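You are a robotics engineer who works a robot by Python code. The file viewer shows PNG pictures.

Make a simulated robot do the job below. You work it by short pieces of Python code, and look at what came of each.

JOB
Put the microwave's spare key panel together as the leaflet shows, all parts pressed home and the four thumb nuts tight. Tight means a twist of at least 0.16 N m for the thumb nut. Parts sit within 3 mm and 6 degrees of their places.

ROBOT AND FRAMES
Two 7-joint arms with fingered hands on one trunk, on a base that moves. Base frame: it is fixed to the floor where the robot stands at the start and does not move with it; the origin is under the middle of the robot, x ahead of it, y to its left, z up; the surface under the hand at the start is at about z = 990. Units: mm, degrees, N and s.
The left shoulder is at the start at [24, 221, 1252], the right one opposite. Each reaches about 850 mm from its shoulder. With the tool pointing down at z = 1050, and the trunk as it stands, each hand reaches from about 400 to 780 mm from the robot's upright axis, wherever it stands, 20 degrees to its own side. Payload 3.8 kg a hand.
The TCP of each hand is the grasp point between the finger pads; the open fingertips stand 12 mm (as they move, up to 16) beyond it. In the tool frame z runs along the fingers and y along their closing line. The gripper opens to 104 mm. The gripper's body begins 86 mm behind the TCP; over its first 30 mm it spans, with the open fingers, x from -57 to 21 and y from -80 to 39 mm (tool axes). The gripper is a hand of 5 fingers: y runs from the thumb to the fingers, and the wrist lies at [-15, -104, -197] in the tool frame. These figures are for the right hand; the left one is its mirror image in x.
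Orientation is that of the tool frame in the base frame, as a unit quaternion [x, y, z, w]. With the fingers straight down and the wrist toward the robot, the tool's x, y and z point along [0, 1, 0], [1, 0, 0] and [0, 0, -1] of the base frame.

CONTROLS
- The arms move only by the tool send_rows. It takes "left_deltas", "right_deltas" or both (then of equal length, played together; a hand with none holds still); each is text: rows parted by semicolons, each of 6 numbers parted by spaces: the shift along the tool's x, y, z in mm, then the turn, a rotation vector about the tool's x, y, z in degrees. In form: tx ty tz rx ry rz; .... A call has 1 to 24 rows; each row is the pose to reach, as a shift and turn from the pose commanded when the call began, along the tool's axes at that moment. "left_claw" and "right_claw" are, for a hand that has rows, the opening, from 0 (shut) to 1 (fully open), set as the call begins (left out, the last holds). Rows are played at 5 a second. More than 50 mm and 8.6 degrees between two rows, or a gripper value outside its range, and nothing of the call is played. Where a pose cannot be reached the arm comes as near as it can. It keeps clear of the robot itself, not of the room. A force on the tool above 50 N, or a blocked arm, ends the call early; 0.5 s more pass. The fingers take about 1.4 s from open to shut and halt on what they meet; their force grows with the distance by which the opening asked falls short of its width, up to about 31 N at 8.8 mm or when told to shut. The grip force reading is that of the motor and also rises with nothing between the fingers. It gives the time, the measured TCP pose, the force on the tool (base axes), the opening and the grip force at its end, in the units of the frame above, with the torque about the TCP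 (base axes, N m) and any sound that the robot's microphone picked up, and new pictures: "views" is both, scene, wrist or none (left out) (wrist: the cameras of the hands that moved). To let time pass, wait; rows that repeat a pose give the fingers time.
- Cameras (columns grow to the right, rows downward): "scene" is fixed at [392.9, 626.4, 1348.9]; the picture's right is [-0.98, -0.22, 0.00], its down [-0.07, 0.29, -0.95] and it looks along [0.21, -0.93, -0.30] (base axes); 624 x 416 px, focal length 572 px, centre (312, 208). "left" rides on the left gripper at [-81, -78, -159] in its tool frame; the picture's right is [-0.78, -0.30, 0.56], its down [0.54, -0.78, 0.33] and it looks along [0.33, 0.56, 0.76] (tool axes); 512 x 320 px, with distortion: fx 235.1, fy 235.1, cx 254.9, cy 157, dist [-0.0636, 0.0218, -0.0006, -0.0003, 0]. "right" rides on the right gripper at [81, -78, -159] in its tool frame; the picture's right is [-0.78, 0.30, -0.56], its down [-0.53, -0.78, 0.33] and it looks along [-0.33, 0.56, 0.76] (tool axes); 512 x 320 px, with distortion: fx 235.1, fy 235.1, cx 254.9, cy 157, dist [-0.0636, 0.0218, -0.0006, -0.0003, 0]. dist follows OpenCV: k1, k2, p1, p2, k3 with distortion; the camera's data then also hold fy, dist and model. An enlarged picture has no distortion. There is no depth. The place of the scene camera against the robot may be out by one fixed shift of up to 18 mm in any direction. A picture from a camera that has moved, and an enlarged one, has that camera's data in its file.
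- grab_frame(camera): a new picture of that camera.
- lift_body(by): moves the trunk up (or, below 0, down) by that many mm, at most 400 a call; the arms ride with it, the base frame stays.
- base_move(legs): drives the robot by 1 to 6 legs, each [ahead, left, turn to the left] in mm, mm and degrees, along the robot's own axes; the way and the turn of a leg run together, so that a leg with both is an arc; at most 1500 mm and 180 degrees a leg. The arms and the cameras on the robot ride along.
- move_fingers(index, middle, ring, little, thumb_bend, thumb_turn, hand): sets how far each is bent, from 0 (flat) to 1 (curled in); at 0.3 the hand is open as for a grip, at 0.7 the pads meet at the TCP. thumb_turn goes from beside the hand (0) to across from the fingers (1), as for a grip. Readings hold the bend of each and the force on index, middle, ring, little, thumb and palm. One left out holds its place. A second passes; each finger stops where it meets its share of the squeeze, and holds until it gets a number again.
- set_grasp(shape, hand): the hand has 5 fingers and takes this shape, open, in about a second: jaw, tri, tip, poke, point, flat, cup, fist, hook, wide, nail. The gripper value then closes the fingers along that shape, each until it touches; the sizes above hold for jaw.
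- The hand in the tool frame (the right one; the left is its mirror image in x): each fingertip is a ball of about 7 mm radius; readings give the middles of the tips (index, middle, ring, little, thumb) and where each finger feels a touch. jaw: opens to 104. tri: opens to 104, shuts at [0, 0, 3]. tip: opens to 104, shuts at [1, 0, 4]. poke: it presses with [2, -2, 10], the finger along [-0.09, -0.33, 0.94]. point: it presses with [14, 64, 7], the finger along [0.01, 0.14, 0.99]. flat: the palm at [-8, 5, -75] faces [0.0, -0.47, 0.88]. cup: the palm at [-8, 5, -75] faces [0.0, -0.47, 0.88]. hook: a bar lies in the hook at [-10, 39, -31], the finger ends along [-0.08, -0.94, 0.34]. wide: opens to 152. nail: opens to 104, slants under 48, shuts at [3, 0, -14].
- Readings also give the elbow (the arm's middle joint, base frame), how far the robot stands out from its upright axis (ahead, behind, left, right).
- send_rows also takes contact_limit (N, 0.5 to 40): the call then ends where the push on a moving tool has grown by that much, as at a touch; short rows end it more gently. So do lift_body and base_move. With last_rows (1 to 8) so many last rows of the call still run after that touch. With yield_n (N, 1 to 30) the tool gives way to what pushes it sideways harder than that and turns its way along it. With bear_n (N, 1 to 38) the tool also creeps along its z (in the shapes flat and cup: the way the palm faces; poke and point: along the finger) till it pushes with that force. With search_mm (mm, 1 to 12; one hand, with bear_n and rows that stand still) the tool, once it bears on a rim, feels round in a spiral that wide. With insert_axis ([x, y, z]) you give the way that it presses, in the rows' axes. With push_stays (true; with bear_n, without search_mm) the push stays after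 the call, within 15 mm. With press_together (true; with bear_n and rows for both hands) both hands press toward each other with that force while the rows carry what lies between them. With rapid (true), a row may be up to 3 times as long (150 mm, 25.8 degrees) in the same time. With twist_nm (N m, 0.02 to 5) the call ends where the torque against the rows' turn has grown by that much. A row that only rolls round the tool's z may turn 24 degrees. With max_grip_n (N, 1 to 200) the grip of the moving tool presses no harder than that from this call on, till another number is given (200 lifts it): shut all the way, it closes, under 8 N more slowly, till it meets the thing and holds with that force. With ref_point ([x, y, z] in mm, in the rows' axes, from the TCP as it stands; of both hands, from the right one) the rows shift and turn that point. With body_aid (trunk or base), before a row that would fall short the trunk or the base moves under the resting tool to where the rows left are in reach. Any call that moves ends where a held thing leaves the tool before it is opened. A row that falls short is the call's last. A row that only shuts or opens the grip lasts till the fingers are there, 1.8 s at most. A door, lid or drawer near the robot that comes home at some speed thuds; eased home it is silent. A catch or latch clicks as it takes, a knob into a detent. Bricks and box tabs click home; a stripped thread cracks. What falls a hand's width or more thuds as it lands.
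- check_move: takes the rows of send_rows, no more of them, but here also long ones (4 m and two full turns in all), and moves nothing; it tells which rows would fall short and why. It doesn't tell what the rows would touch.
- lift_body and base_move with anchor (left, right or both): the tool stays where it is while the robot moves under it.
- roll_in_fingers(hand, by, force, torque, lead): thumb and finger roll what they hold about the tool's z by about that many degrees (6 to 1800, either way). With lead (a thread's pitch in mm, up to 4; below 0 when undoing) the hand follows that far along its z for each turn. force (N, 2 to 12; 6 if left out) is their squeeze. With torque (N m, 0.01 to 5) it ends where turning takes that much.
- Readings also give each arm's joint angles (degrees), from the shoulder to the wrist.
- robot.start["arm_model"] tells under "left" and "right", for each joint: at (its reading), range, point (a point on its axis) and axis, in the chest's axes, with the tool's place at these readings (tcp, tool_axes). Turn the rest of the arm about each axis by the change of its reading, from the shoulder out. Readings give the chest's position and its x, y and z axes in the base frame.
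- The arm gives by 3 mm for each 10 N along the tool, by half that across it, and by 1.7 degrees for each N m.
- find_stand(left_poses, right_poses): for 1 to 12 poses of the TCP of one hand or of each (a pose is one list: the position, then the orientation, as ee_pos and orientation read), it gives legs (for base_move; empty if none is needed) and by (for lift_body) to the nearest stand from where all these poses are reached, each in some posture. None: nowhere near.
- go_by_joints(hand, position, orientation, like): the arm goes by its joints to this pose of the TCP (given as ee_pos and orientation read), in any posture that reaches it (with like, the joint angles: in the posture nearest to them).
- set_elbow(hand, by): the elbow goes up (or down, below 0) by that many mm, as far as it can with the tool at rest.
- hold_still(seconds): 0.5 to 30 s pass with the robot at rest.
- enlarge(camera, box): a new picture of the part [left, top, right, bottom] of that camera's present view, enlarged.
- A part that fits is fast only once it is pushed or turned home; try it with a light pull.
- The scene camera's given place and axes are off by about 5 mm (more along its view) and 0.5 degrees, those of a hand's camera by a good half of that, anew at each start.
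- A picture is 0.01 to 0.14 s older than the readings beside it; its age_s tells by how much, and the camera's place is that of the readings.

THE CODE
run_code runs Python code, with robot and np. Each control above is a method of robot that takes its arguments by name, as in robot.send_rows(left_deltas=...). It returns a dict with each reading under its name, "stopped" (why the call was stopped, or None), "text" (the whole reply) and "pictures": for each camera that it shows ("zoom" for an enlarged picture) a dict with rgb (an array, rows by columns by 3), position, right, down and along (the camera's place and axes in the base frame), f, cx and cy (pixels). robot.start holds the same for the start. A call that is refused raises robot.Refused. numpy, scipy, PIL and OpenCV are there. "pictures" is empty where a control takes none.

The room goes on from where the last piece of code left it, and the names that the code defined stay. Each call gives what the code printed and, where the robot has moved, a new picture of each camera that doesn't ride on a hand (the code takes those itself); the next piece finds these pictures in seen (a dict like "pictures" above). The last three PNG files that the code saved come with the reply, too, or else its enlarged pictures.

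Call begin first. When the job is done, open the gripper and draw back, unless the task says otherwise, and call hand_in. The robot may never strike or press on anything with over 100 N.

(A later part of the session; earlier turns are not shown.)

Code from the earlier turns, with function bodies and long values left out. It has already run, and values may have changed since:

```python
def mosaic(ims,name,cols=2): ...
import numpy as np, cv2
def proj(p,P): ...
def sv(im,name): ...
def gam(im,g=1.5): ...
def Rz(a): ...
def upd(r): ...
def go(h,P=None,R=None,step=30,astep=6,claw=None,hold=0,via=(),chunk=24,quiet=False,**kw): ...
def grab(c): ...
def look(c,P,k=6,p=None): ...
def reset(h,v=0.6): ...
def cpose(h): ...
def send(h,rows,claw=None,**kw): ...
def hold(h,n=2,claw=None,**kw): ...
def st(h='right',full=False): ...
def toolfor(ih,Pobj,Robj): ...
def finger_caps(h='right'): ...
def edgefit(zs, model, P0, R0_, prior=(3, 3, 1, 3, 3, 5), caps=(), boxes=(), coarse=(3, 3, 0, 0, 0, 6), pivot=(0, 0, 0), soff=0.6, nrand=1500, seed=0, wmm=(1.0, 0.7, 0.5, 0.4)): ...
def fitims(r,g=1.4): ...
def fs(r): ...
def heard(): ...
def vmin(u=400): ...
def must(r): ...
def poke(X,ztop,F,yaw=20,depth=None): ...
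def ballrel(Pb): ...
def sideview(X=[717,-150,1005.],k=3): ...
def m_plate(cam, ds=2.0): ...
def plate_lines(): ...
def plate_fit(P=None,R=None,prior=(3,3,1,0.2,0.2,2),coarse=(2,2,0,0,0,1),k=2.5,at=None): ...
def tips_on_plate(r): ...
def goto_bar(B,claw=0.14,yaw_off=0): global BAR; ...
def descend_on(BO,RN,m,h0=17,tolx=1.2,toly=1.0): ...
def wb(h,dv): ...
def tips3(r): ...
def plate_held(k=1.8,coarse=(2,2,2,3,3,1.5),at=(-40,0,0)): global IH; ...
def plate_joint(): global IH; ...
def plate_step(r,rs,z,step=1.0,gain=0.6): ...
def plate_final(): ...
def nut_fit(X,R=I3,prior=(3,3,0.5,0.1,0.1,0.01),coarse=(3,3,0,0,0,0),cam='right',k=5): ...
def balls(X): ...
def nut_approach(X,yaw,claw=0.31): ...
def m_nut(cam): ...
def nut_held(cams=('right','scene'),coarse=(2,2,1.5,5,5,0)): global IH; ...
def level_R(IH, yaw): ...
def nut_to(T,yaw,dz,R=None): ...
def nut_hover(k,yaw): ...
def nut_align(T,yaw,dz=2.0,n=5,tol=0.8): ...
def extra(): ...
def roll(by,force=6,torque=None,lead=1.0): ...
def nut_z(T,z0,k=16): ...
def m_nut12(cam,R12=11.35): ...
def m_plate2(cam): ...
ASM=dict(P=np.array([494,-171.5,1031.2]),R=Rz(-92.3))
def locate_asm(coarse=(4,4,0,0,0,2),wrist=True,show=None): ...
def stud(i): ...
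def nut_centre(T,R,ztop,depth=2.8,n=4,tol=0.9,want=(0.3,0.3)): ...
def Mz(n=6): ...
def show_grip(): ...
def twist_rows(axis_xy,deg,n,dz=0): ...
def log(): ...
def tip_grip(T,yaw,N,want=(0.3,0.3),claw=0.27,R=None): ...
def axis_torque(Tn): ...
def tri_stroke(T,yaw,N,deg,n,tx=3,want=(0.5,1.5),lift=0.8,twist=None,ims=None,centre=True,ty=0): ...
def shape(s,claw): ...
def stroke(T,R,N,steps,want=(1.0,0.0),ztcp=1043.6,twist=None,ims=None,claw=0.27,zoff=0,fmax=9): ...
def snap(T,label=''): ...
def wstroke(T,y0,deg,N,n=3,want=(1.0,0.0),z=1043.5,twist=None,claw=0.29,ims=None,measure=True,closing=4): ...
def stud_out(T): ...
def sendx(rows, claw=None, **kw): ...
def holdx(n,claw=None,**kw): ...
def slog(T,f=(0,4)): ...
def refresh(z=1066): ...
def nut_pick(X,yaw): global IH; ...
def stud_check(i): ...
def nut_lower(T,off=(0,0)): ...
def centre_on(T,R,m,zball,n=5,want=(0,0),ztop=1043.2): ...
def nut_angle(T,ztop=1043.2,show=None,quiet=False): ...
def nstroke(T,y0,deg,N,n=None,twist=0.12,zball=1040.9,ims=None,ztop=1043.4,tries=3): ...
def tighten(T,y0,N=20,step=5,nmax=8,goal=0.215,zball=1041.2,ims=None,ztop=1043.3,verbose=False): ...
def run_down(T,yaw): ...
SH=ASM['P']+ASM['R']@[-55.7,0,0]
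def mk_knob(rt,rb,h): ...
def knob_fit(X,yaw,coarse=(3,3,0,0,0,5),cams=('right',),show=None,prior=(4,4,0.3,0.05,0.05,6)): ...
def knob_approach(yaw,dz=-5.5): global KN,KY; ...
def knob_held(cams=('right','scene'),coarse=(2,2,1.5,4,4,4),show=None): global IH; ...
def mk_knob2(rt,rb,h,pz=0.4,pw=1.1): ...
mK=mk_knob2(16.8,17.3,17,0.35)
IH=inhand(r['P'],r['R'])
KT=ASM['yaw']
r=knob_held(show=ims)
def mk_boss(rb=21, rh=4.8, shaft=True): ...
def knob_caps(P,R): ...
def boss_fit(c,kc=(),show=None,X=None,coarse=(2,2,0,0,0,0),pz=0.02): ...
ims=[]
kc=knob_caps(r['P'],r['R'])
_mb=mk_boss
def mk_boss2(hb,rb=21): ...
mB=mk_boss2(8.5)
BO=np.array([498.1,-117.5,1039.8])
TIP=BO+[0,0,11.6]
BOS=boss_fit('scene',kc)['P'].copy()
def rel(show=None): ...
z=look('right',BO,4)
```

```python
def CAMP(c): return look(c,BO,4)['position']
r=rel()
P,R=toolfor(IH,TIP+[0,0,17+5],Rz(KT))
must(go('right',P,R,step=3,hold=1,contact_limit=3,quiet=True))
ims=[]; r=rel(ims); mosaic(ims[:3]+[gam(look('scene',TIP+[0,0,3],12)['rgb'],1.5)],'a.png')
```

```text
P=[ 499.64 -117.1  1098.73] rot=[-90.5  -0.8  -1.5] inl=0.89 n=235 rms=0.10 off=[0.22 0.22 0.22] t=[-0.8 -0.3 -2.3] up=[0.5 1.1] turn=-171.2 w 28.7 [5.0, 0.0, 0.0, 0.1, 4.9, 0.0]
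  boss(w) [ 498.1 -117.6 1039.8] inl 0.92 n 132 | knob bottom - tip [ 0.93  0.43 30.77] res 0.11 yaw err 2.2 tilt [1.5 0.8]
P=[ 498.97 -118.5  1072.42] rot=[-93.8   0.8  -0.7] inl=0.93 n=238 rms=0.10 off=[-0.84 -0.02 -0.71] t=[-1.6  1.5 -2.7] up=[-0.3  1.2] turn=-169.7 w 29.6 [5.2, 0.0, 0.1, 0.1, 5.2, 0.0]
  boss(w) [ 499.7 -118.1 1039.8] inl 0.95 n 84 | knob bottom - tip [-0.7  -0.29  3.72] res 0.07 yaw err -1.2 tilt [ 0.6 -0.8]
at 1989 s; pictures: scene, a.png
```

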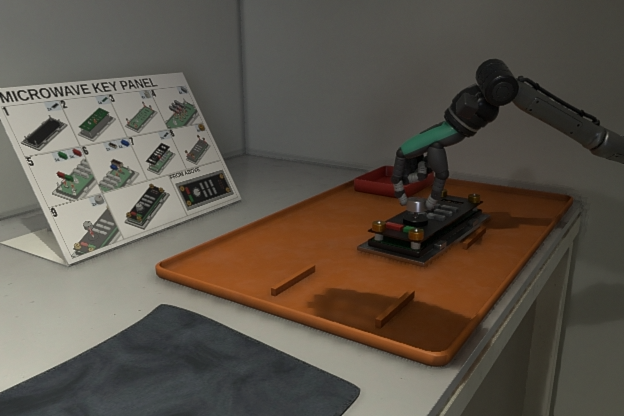

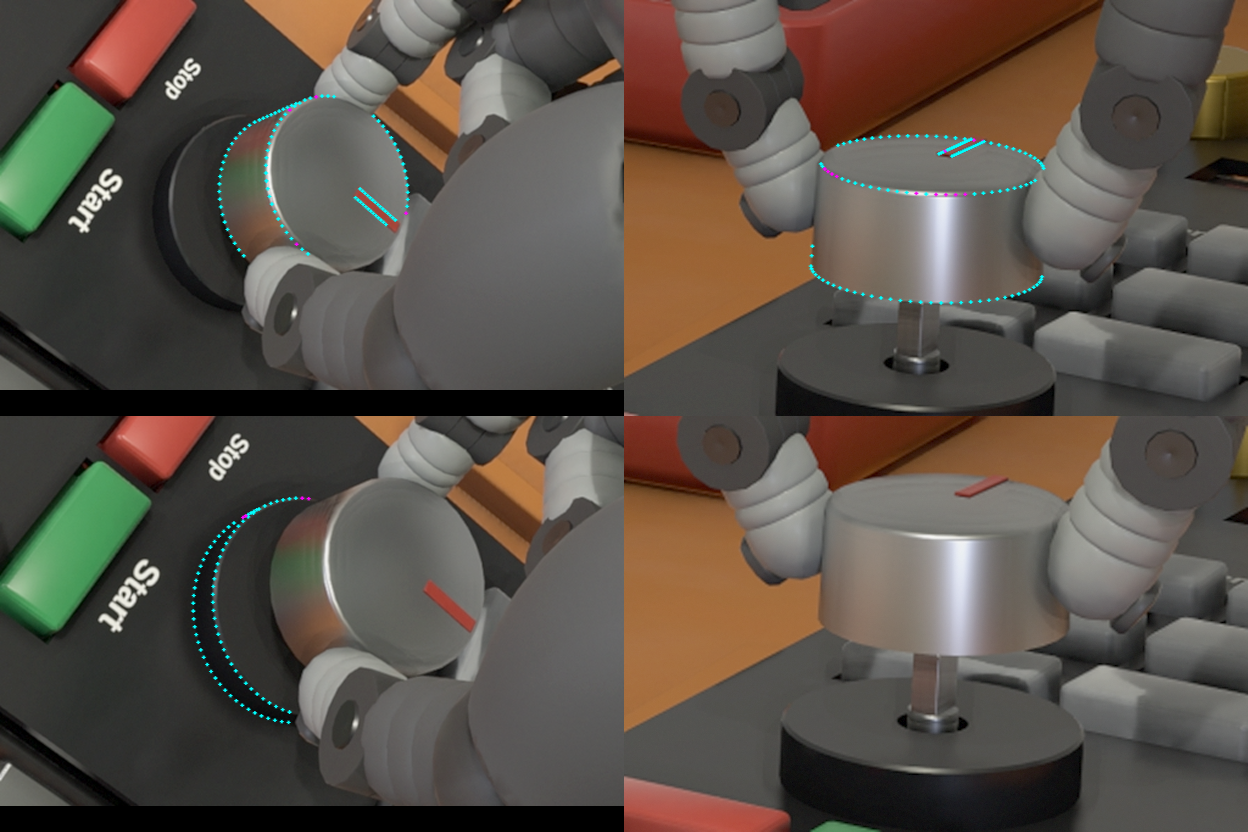

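```python
p,R=cpose('right'); R2=Rz(0.6)@R
rows=[(p+[0.4,0.2,-0.7*i],R2) for i in range(1,15)]
send('right',rows,contact_limit=2.0); st('right',True); print(heard())
ims=[]; r=rel(ims); mosaic(ims[:3]+[gam(look('scene',TIP+[0,0,0],12)['rgb'],1.5)],'a.png')
```

```text
r t=1992 p=[ 498.7 -114.7 1061.5] (-cmd [0.1 1.4 0.4]) yaw=6.5 z=[0.7 0.7] F=[ 0.1 -0.2  0. ] M=[ 0.02 -0.03 -0.01] w=26.8 g=6.0 elb=[ 157. -331. 1122.] stop=None
   q=[50.7, 43.1, -36.8, 105.5, 43.9, -84.3, 32.5] ff=[4.3, 0.0, 0.0, 0.0, 4.4, 0.0] tips=[[-0.3, 18.4, 2.8], [-9.5, -1.9, -59.4], [-24.8, -3.7, -65.1], [-35.2, -6.0, -71.0], [-0.4, -20.2, 2.1]]
[]
P=[ 498.55 -116.94 1063.74] rot=[-94.5  -4.7   0.7] inl=0.91 n=207 rms=0.09 off=[ 0.01  0.19 -0.2 ] t=[-2.1 -0.3 -2.3] up=[5.3 0.9] turn=-169.1 w 26.8 [4.3, 0.0, 0.0, 0.0, 4.4, 0.0]
  boss(w) [ 498.5 -117.9 1039.8] inl 0.94 n 81 | knob bottom - tip [ 0.15 -0.43 -4.47] res 0.02 yaw err -1.9 tilt [-0.3  4.7]
at 1992 s; pictures: scene, a.png
```

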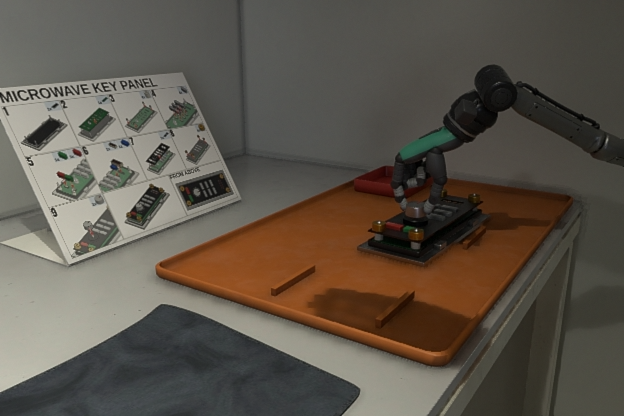

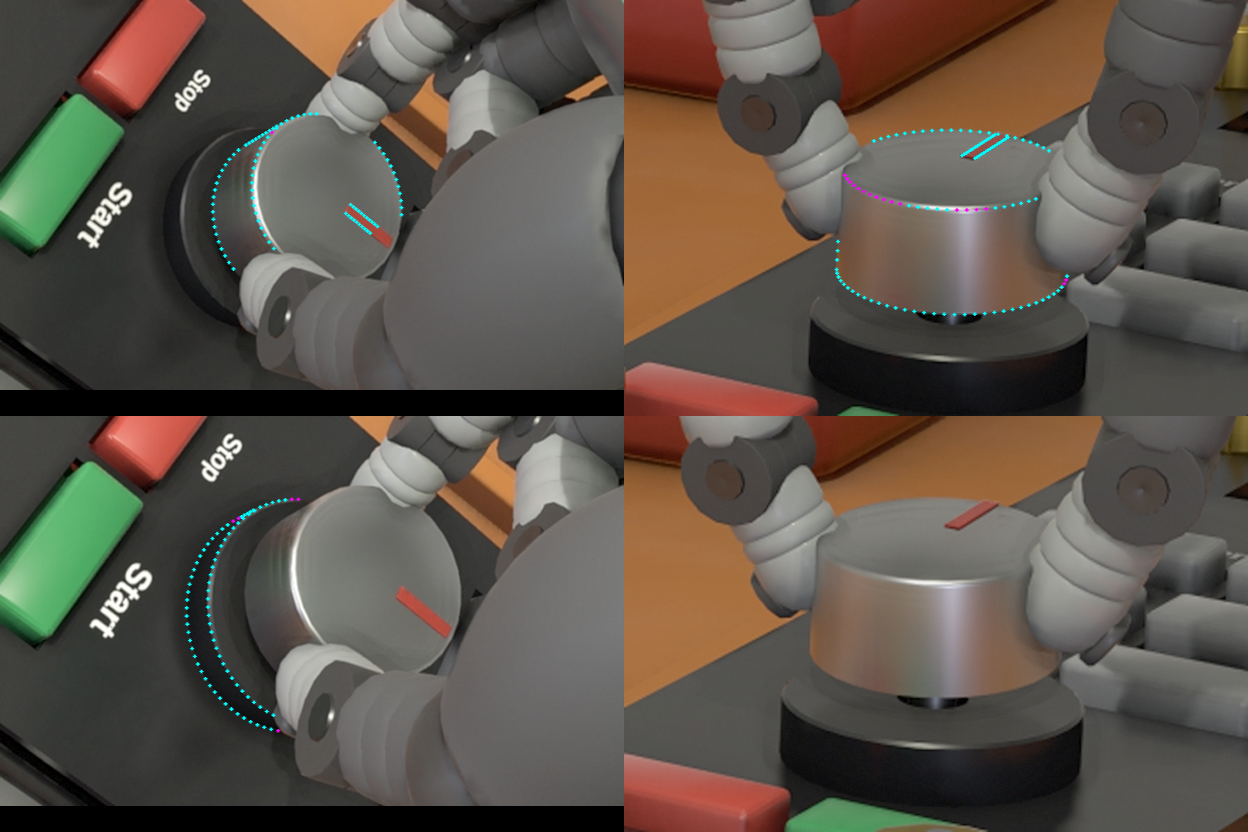

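```python
p,R=cpose('right'); R2=Rz(0.5)@R
rows=[(p+[0,-0.9,0],R2)]+[(p+[0,-0.9,-0.7*i],R2) for i in range(1,11)]
send('right',rows,contact_limit=2.5); st('right',True); print(heard())
ims=[]; r=rel(ims); mosaic(ims[:3]+[gam(look('scene',TIP+[0,0,-3],12)['rgb'],1.5)],'a.png')
```

```text
r t=1995 p=[ 498.  -116.3 1054.4] (-cmd [-0.6  0.8  0. ]) yaw=7.1 z=[0.6 0.6] F=[-0.2 -0.1 -1.4] M=[-0.    0.04 -0.01] w=26.8 g=5.8 elb=[ 151. -331. 1122.] stop=stopped in row 11 (right hand): the force on the tool changed by as much as was asked; the commanded pose now lies on the row's line, as far along as the tool got
   q=[49.8, 43.4, -36.8, 105.4, 43.9, -83.3, 31.8] ff=[4.2, 0.0, 0.0, 0.0, 4.4, 0.0] tips=[[-0.3, 18.4, 2.8], [-9.5, -1.9, -59.4], [-24.8, -3.7, -65.1], [-35.2, -6.0, -71.0], [0.2, -18.5, 2.2]]
   | heard: snap | stopped in row 11 (right hand): the force on the tool changed by as much as was asked; the commanded pose now lies on the row's line, as far along as the tool got
['heard: snap']
P=[ 498.57 -118.17 1057.94] rot=[-93.8  -0.2   0.4] inl=0.90 n=202 rms=0.09 off=[ 0.11 -0.01  0.52] t=[-1.9  0.4 -3.6] up=[0.7 0.3] turn=-169.1 w 26.8 [4.2, 0.0, 0.0, 0.0, 4.4, 0.0]
  boss(w) [ 498.1 -117.6 1039.8] inl 0.95 n 75 | knob bottom - tip [ 0.16 -0.29 -9.53] res 0.08 yaw err -1.2 tilt [-0.4  0.2]
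at 1995 s; pictures: scene, a.png
```

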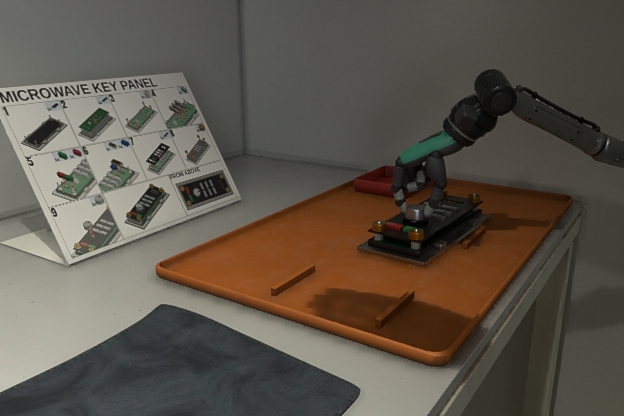

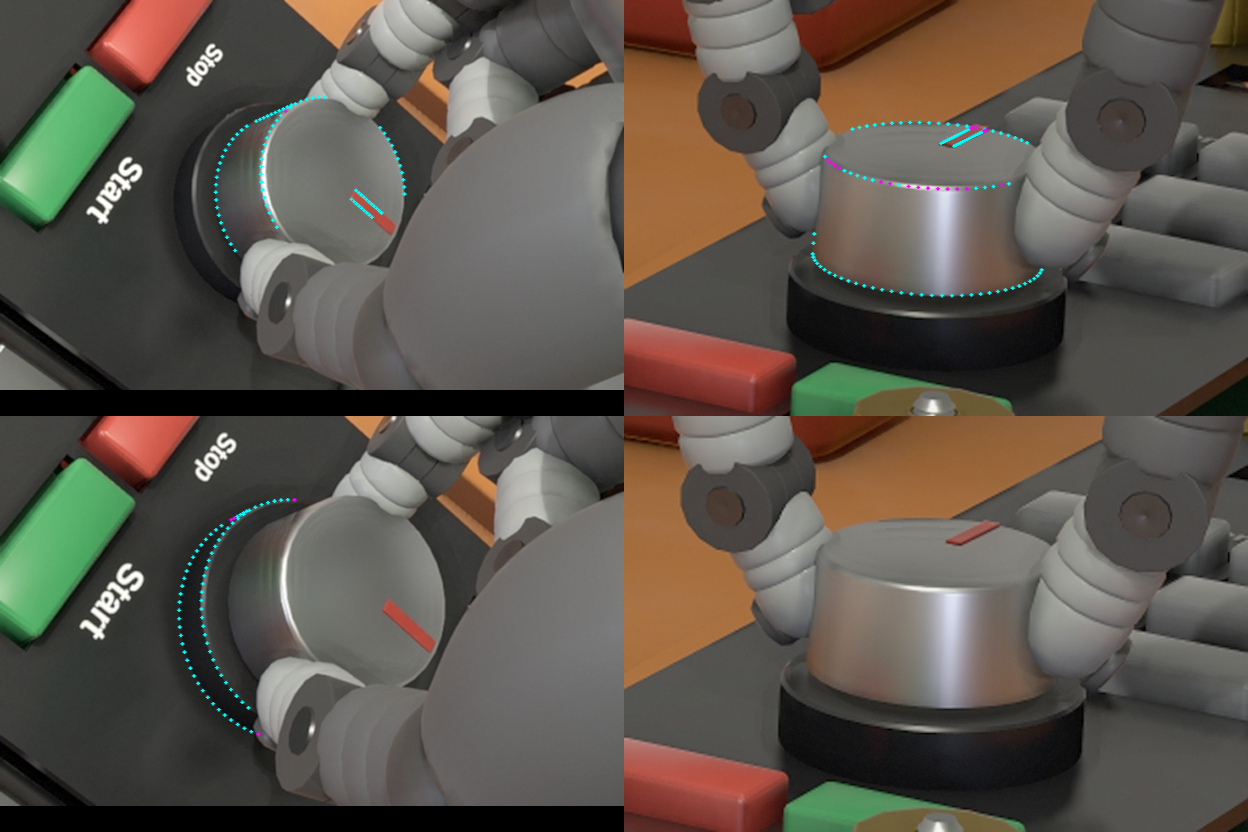

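```python
d0=r['d'].copy()
p,R=cpose('right')
send('right',[(p+[0,0,0.6*i],R) for i in range(1,9)],contact_limit=3.0); st('right',True); print(heard())
w=upd(robot.hold_still(seconds=1)); st('right')
ims=[]; r=rel(ims); print('moved',r['d']-d0); mosaic(ims[:2],'a.png')
```

```text
r t=1997 p=[ 499.  -116.1 1055.9] (-cmd [0.4 0.9 0. ]) yaw=7.2 z=[0.7 0.8] F=[ 1.3  1.1 -3. ] M=[-0.04  0.01 -0.01] w=25.2 g=5.8 elb=[ 151. -330. 1123.] stop=stopped in row 6 (right hand): the force on the tool changed by as much as was asked; the commanded pose now lies on the row's line, as far along as the tool got
   q=[49.8, 43.6, -36.6, 105.6, 44.1, -83.4, 31.8] ff=[5.2, 0.1, 0.0, 0.0, 4.4, 0.1] tips=[[-0.2, 18.9, 4.1], [-9.5, -1.9, -59.4], [-24.8, -3.7, -65.1], [-35.2, -6.0, -71.0], [0.1, -18.5, 3.1]]
   | stopped in row 6 (right hand): the force on the tool changed by as much as was asked; the commanded pose now lies on the row's line, as far along as the tool got
[]
r t=1998 p=[ 499.1 -116.  1055.9] (-cmd [0.6 1.1 0. ]) yaw=7.0 z=[0.8 0.6] F=[-0.5  1.2 -2.2] M=[ 0.02  0.01 -0.04] w=25.2 g=5.7 elb=[ 151. -330. 1123.] stop=None
P=[ 497.92 -117.28 1058.74] rot=[-93.9  -0.2   0.2] inl=0.90 n=206 rms=0.09 off=[0.19 0.17 0.12] t=[-1.1 -1.3 -2.9] up=[0.7 0.6] turn=-169.0 w 25.2 [4.6, 0.0, 0.0, 0.1, 5.0, 0.1]
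  boss(w) [ 497.7 -116.8 1039.8] inl 0.93 n 80 | knob bottom - tip [ 0.17 -0.47 -9.55] res 0.05 yaw err -1.3 tilt [-0.2  0.2]
moved [ 0.   -0.19 -0.01]
at 1998 s; pictures: scene, a.png
```

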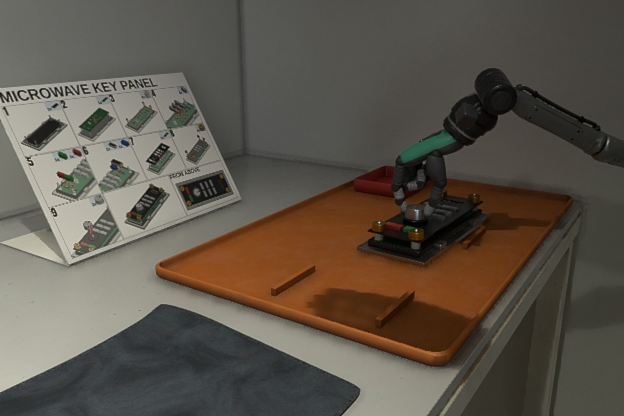

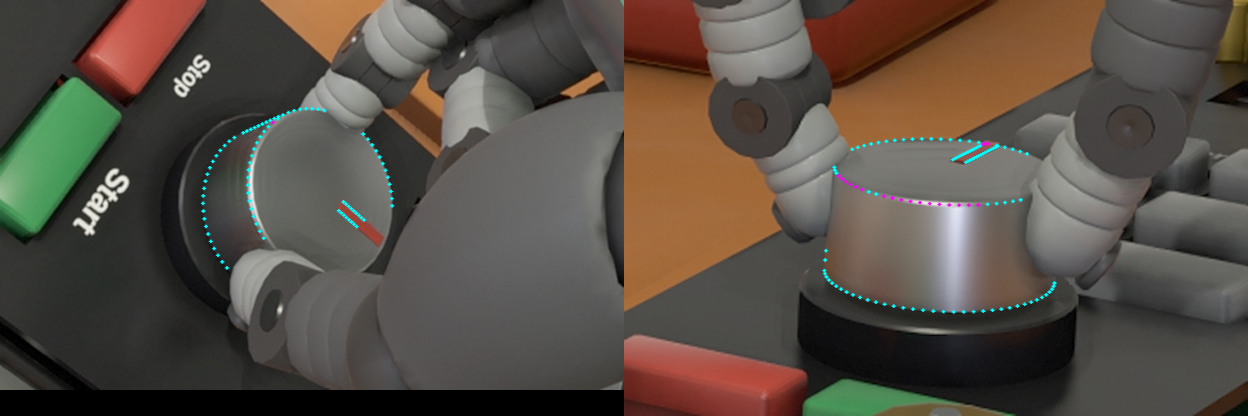

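```python
p,R=cpose('right'); send('right',[(p+[0,0,-1],R)]*2)
hold('right',5,claw=0.48); st('right')
p,R=cpose('right'); must(go('right',p+[0,0,40],None,step=5,hold=1,quiet=True))
def knob_on(show=None):
    grab('scene'); z=look('scene',BO+[0,0,10],12)
    r=edgefit([z],mK,np.array([BOS[0],BOS[1],1058.7]),Rz(KT),prior=(2,0.05,2,1,1,4),coarse=(1,0,1,0,0,2),caps=finger_caps(),nrand=400,pivot=(0,0,-8))
    if show is not None: show+=fitims(r)
    return r
ims=[]; k0=knob_on(ims); print(fs(k0))
upd(robot.set_grasp(shape='poke',hand='right')); reset('right'); st('right',True)
snd=poke(BO,1058.7,12,yaw=15); print(snd)
k1=knob_on(ims); print(fs(k1)); mosaic(ims,'a.png')
```

```text
r t=2001 p=[ 499.3 -116.  1055.5] (-cmd [0.6 0.7 0.1]) yaw=7.0 z=[0.8 0.6] F=[ 0.9 -0.2 -0.5] M=[ 0.01 -0.03 -0.03] w=49.0 g=0.1 elb=[ 153. -331. 1122.] stop=None
P=[ 497.95 -116.71 1059.03] rot=[-94.7  -0.3   0.2] inl=0.91 n=160 rms=0.11 off=[0. 0. 0.]
r t=2004 p=[ 498.7 -117.1 1094.6] (-cmd [0. 0. 0.]) yaw=7.0 z=[0.8 0.6] F=[0.2 0.8 0.8] M=[0. 0. 0.] w=0.0 g=0.1 elb=[ 166. -325. 1130.] stop=None
   q=[54.3, 42.5, -35.4, 105.1, 46.3, -88.1, 31.1] ff=[0.0, 0.1, 0.0, 0.0, 0.1, 0.0] tips=[[2.3, 2.6, 4.0], [-9.1, -3.4, -42.3], [-24.1, -6.9, -52.2], [-39.1, -8.8, -55.2], [8.4, -0.6, -39.1]]
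r t=2011 p=[ 496.9 -118.9 1070. ] (-cmd [1.2 1.  5.9]) yaw=15.2 z=[ 0.5 -0. ] F=[ 1.7 -0.4  2.1] M=[ 0.03 -0.07 -0.04] w=0.0 g=0.0 elb=[ 153. -332. 1126.] stop=stopped in row 19 (right hand): the force on the tool changed by as much as was asked; the commanded pose now lies on the row's line, as far along as the tool got
   | stopped in row 19 (right hand): the force on the tool changed by as much as was asked; the commanded pose now lies on the row's line, as far along as the tool got
     [2.6, 0.0, 0.1, 0.1, 0.0, 0.0] [1.5, 1.1, 2.6]
[]
P=[ 497.94 -116.72 1059.03] rot=[-94.7  -0.2   0.2] inl=0.89 n=160 rms=0.10 off=[0. 0. 0.]
at 2012 s; pictures: scene, a.png
```

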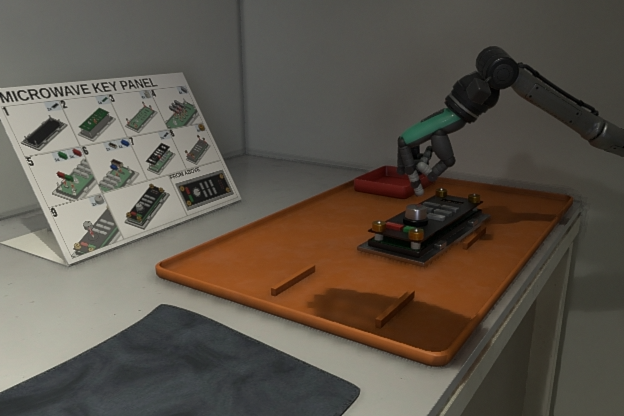

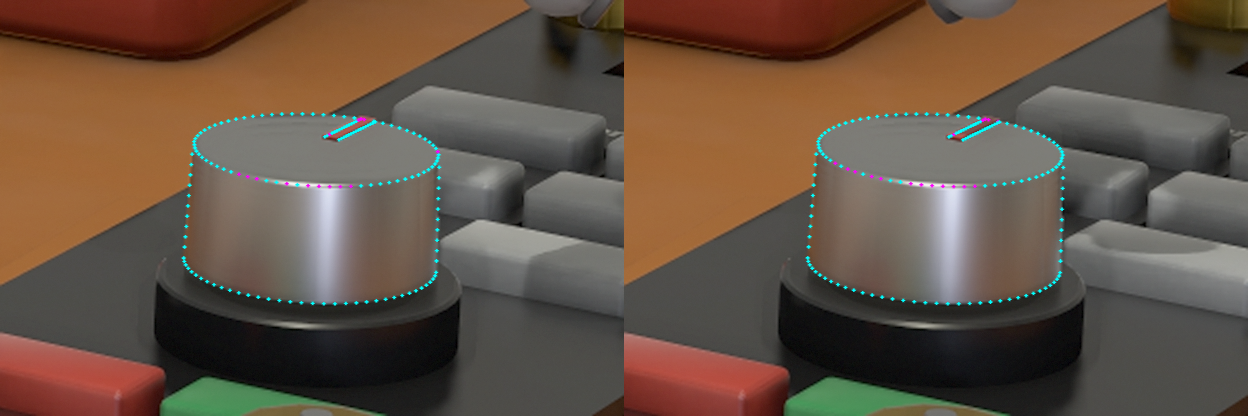

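```python
p,R=cpose('right'); must(go('right',[p[0],p[1],1130],None,step=15,quiet=True))
must(go('right',[545,-200,1150],15,step=25,hold=1,quiet=True)); print(vmin())
ims=[]; r=locate_asm(wrist=True,coarse=(2,2,0,0,0,1),show=ims); print(ASM['P'],ASM['yaw'])
grab('right'); grab('scene')
sv(gam(look('right',np.array([497,-172,1030.]),1.7)['rgb'],1.4),'a.png')
sv(gam(look('scene',np.array([497,-150,1025.]),4.2)['rgb'],1.5),'b.png')
```

```text
-399.63452047667994
scene P=[ 495.66 -172.14 1031.2 ] rot=[-92.6  -0.   -0. ] inl=0.89 n=460 rms=0.08 off=[0. 0. 0.]
wrist P=[ 494.89 -173.81 1032.41] rot=[-92.5   0.3  -0.1] inl=0.94 n=366 rms=0.09 off=[0. 0. 0.]
[ 495.66 -172.14 1031.2 ] -92.59528321869335
at 2014 s; pictures: scene, a.png, b.png
```

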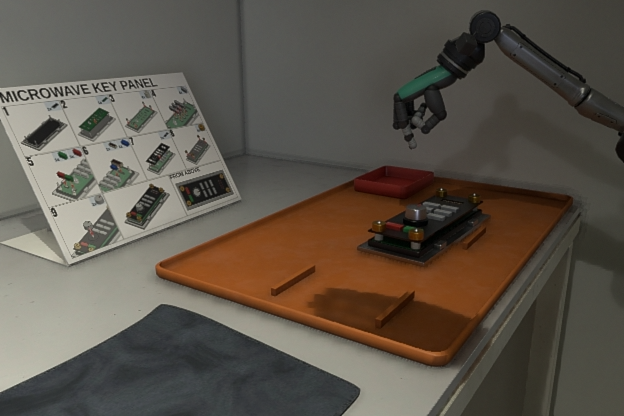

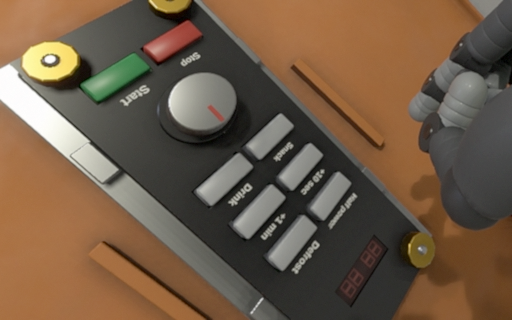

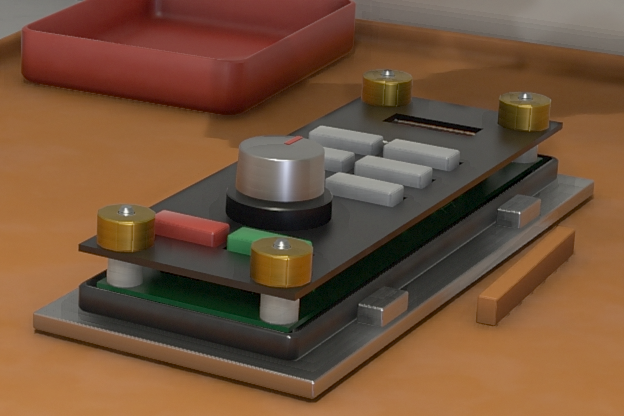

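```python
z=look('scene',np.array([497,-60,1010.]),7)
im=np.ascontiguousarray(gam(z['rgb'],1.6))
def rect(hx,hy,zz,col,im=im,z=z):
    c=[ASM['P']*[1,1,0]+ASM['R']@[sx*hx,sy*hy,zz] for sx,sy in ((1,1),(1,-1),(-1,-1),(-1,1))]
    for a,b in zip(c,c[1:]+c[:1]):
        for t in np.linspace(0,1,60):
            uv=proj(z,a+t*(b-a))[0]; cv2.circle(im,(int(round(uv[0])),int(round(uv[1]))),0,col,1)
def back(z,px,py,zz):
    d=z['along']+z['right']*(px-z['cx'])/z['f']+z['down']*(py-z['cy'])/z['f']; X=z['position']+d*(zz-z['position'][2])/d[2]
    return X, ASM['R'].T@(X-ASM['P'])
zz=look('scene',np.array([497,-150,1025.]),4.2)
for n,px,py,h in [('jig near corner bottom',314,399,994.4),('jig far corner bottom',34,331,994.4),('jig near top',314,385,1001),('jig far top',34,314,1001),('housing near bottom',292,361,1002),('housing far bottom',79,310,1002),('plate near',299,291,1031.2),('plate far',80,245,1031.2),('clamp',381,326,1002),('clamp2',408,310,1002)]:
    X,L=back(zz,px,py,h); print(n,X.round(1),L.round(1))
sv(im,'a.png')
zw=look('right',np.array([497,-172,1030.]),1.7)
for n,px,py,h in [('far rail +v',297,62,1003),('far rail -v',382,143,1003)]:
    print(n,back(zw,px,py,h))
```

```text
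jig near corner bottom [443.9 -31.4 994.4] [-138.2  -58.1  -36.8]
jig far corner bottom [562.  -33.7 994.4] [-141.3   60.   -36.8]
jig near top [ 443.2  -28.8 1001. ] [-140.8  -58.9  -30.2]
jig far top [ 562.8  -34.8 1001. ] [-140.2   60.8  -30.2]
housing near bottom [ 458.2  -43.3 1002. ] [-127.   -43.3  -29.2]
housing far bottom [ 549.  -46. 1002.] [-128.4   47.5  -29.2]
plate near [ 455.7  -40.1 1031.2] [-130.1  -45.9    0. ]
plate far [ 546.3  -40.3 1031.2] [-134.    44.6    0. ]
clamp [ 444.   -94.8 1002. ] [-74.9 -55.1 -29.2]
clamp2 [ 441.6 -116.7 1002. ] [-52.9 -56.5 -29.2]
far rail +v (array([ 577.73, -137.03, 1003.  ]), array([-38.79,  80.39, -28.2 ]))
far rail -v (array([ 578.16, -236.38, 1003.  ]), array([ 60.44,  85.32, -28.2 ]))
at 2014 s; pictures: a.png
```

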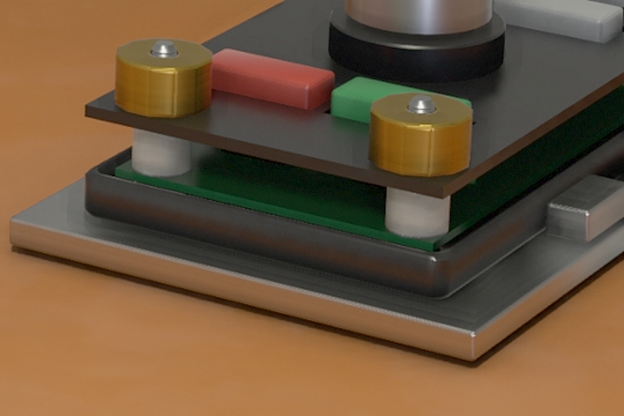

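```python
must(go('right',[420,-250,1180],20,step=25,hold=1,quiet=True))
upd(robot.set_grasp(shape='jaw',hand='right')); reset('right'); hold('right',5,claw=1.0,max_grip_n=200)
must(go('right',[360,-250,1190],20,step=20,hold=1,quiet=True)); st('right',True); print(vmin()); st('left')
w=upd(robot.hold_still(seconds=3)); print(heard())
r=locate_asm(wrist=False,coarse=(1,1,0,0,0,0.5)); print(fs(knob_on()))
now=robot.grab_frame(camera='scene')['pictures']['scene']['rgb']
first=robot.start['pictures']['scene']['rgb']
mosaic([gam(first,1.3),gam(now,1.3)],'a.png')
grab('scene')
mosaic([gam(look('scene',np.array([500,-70,1030.]),7)['rgb'],1.5),gam(look('scene',np.array([490,-270,1030.]),8)['rgb'],1.5)],'b.png')
print([ (i,stud(i).round(1)) for i in range(4)])
```

```text
r t=2020 p=[ 358.9 -251.5 1188.5] (-cmd [-0.7 -1.  -1. ]) yaw=19.7 z=[-0.1  0. ] F=[-0.2  0.7  0.6] M=[0.02 0.02 0.  ] w=96.9 g=0.0 elb=[  27. -425. 1199.] stop=None
   q=[23.9, 74.3, 10.3, 120.8, 85.1, -88.9, 11.3] ff=[0.0, 0.0, 0.1, 0.0, 0.1, 0.1] tips=[[5.9, 59.6, 2.2], [-11.5, 58.3, 4.3], [-26.5, 58.9, 0.1], [-42.8, 56.6, -19.1], [-0.4, -58.7, 2.3]]
-491.63452047667994
l t=2020 p=[ 398.   334.4 1500.8] (-cmd [-0.1  0.8  0.4]) yaw=0.7 z=[43.9  0.3] F=[-0.2  0.   0.3] M=[0.   0.04 0.  ] w=103.9 g=0.1 elb=[  80.  562. 1322.] stop=None
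[]
scene P=[ 495.65 -172.15 1031.2 ] rot=[-92.6  -0.   -0. ] inl=0.89 n=460 rms=0.08 off=[0. 0. 0.]
P=[ 497.98 -116.69 1059.02] rot=[-92.5  -0.4   0.1] inl=0.93 n=159 rms=0.09 off=[0. 0. 0.]
[(0, array([ 523.1, -294.4, 1045.2])), (1, array([ 468.2,  -49.9, 1045.2])), (2, array([ 534.1,  -52.9, 1045.2])), (3, array([ 457.2, -291.4, 1045.2]))]
at 2025 s; pictures: scene, a.png, b.png
```

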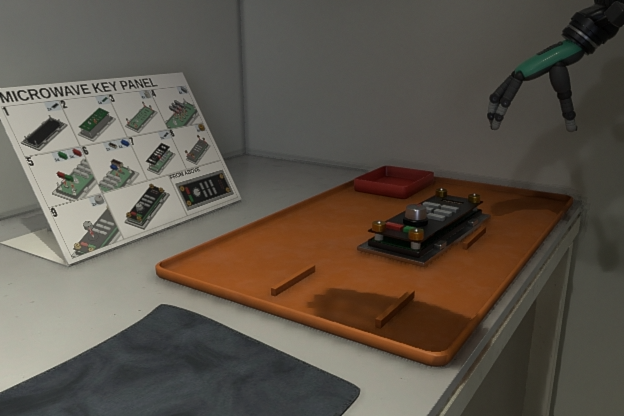

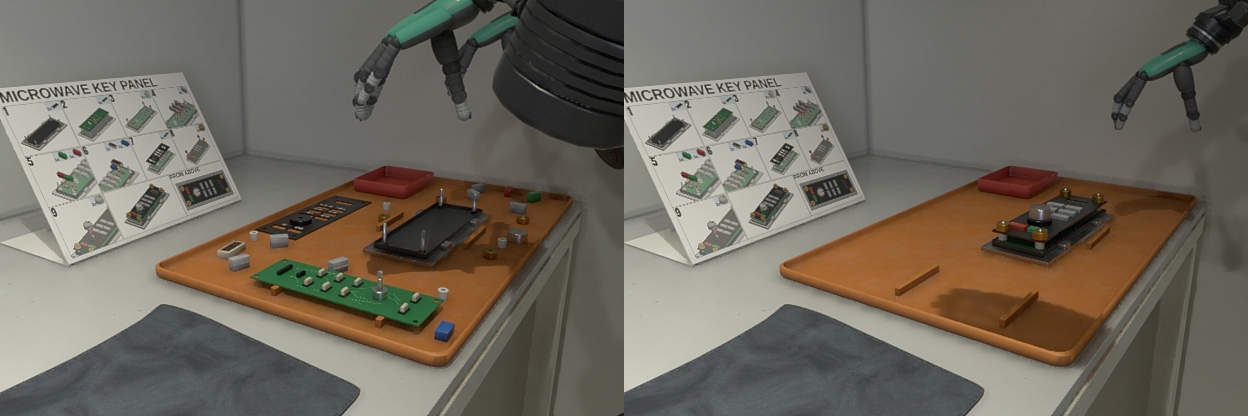

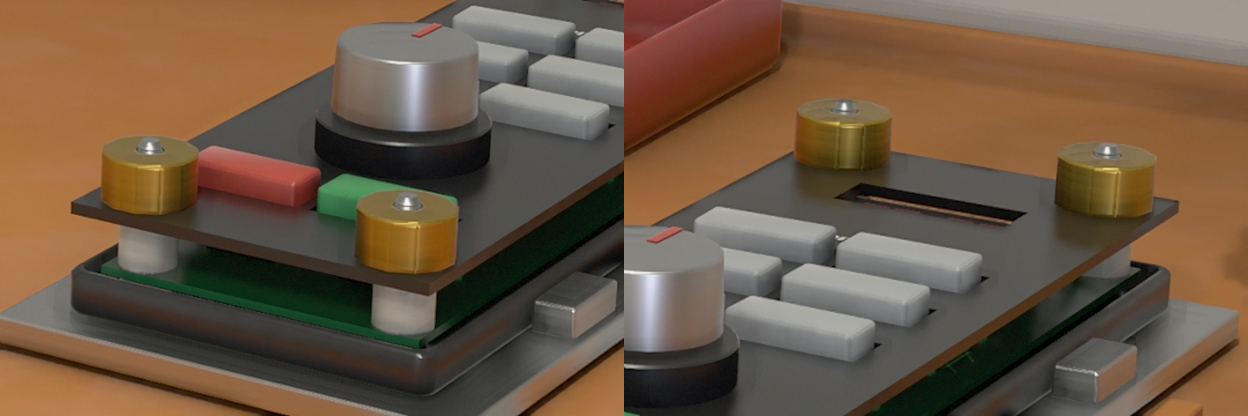

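Request:
hand_in()

```text
Handed in.
```

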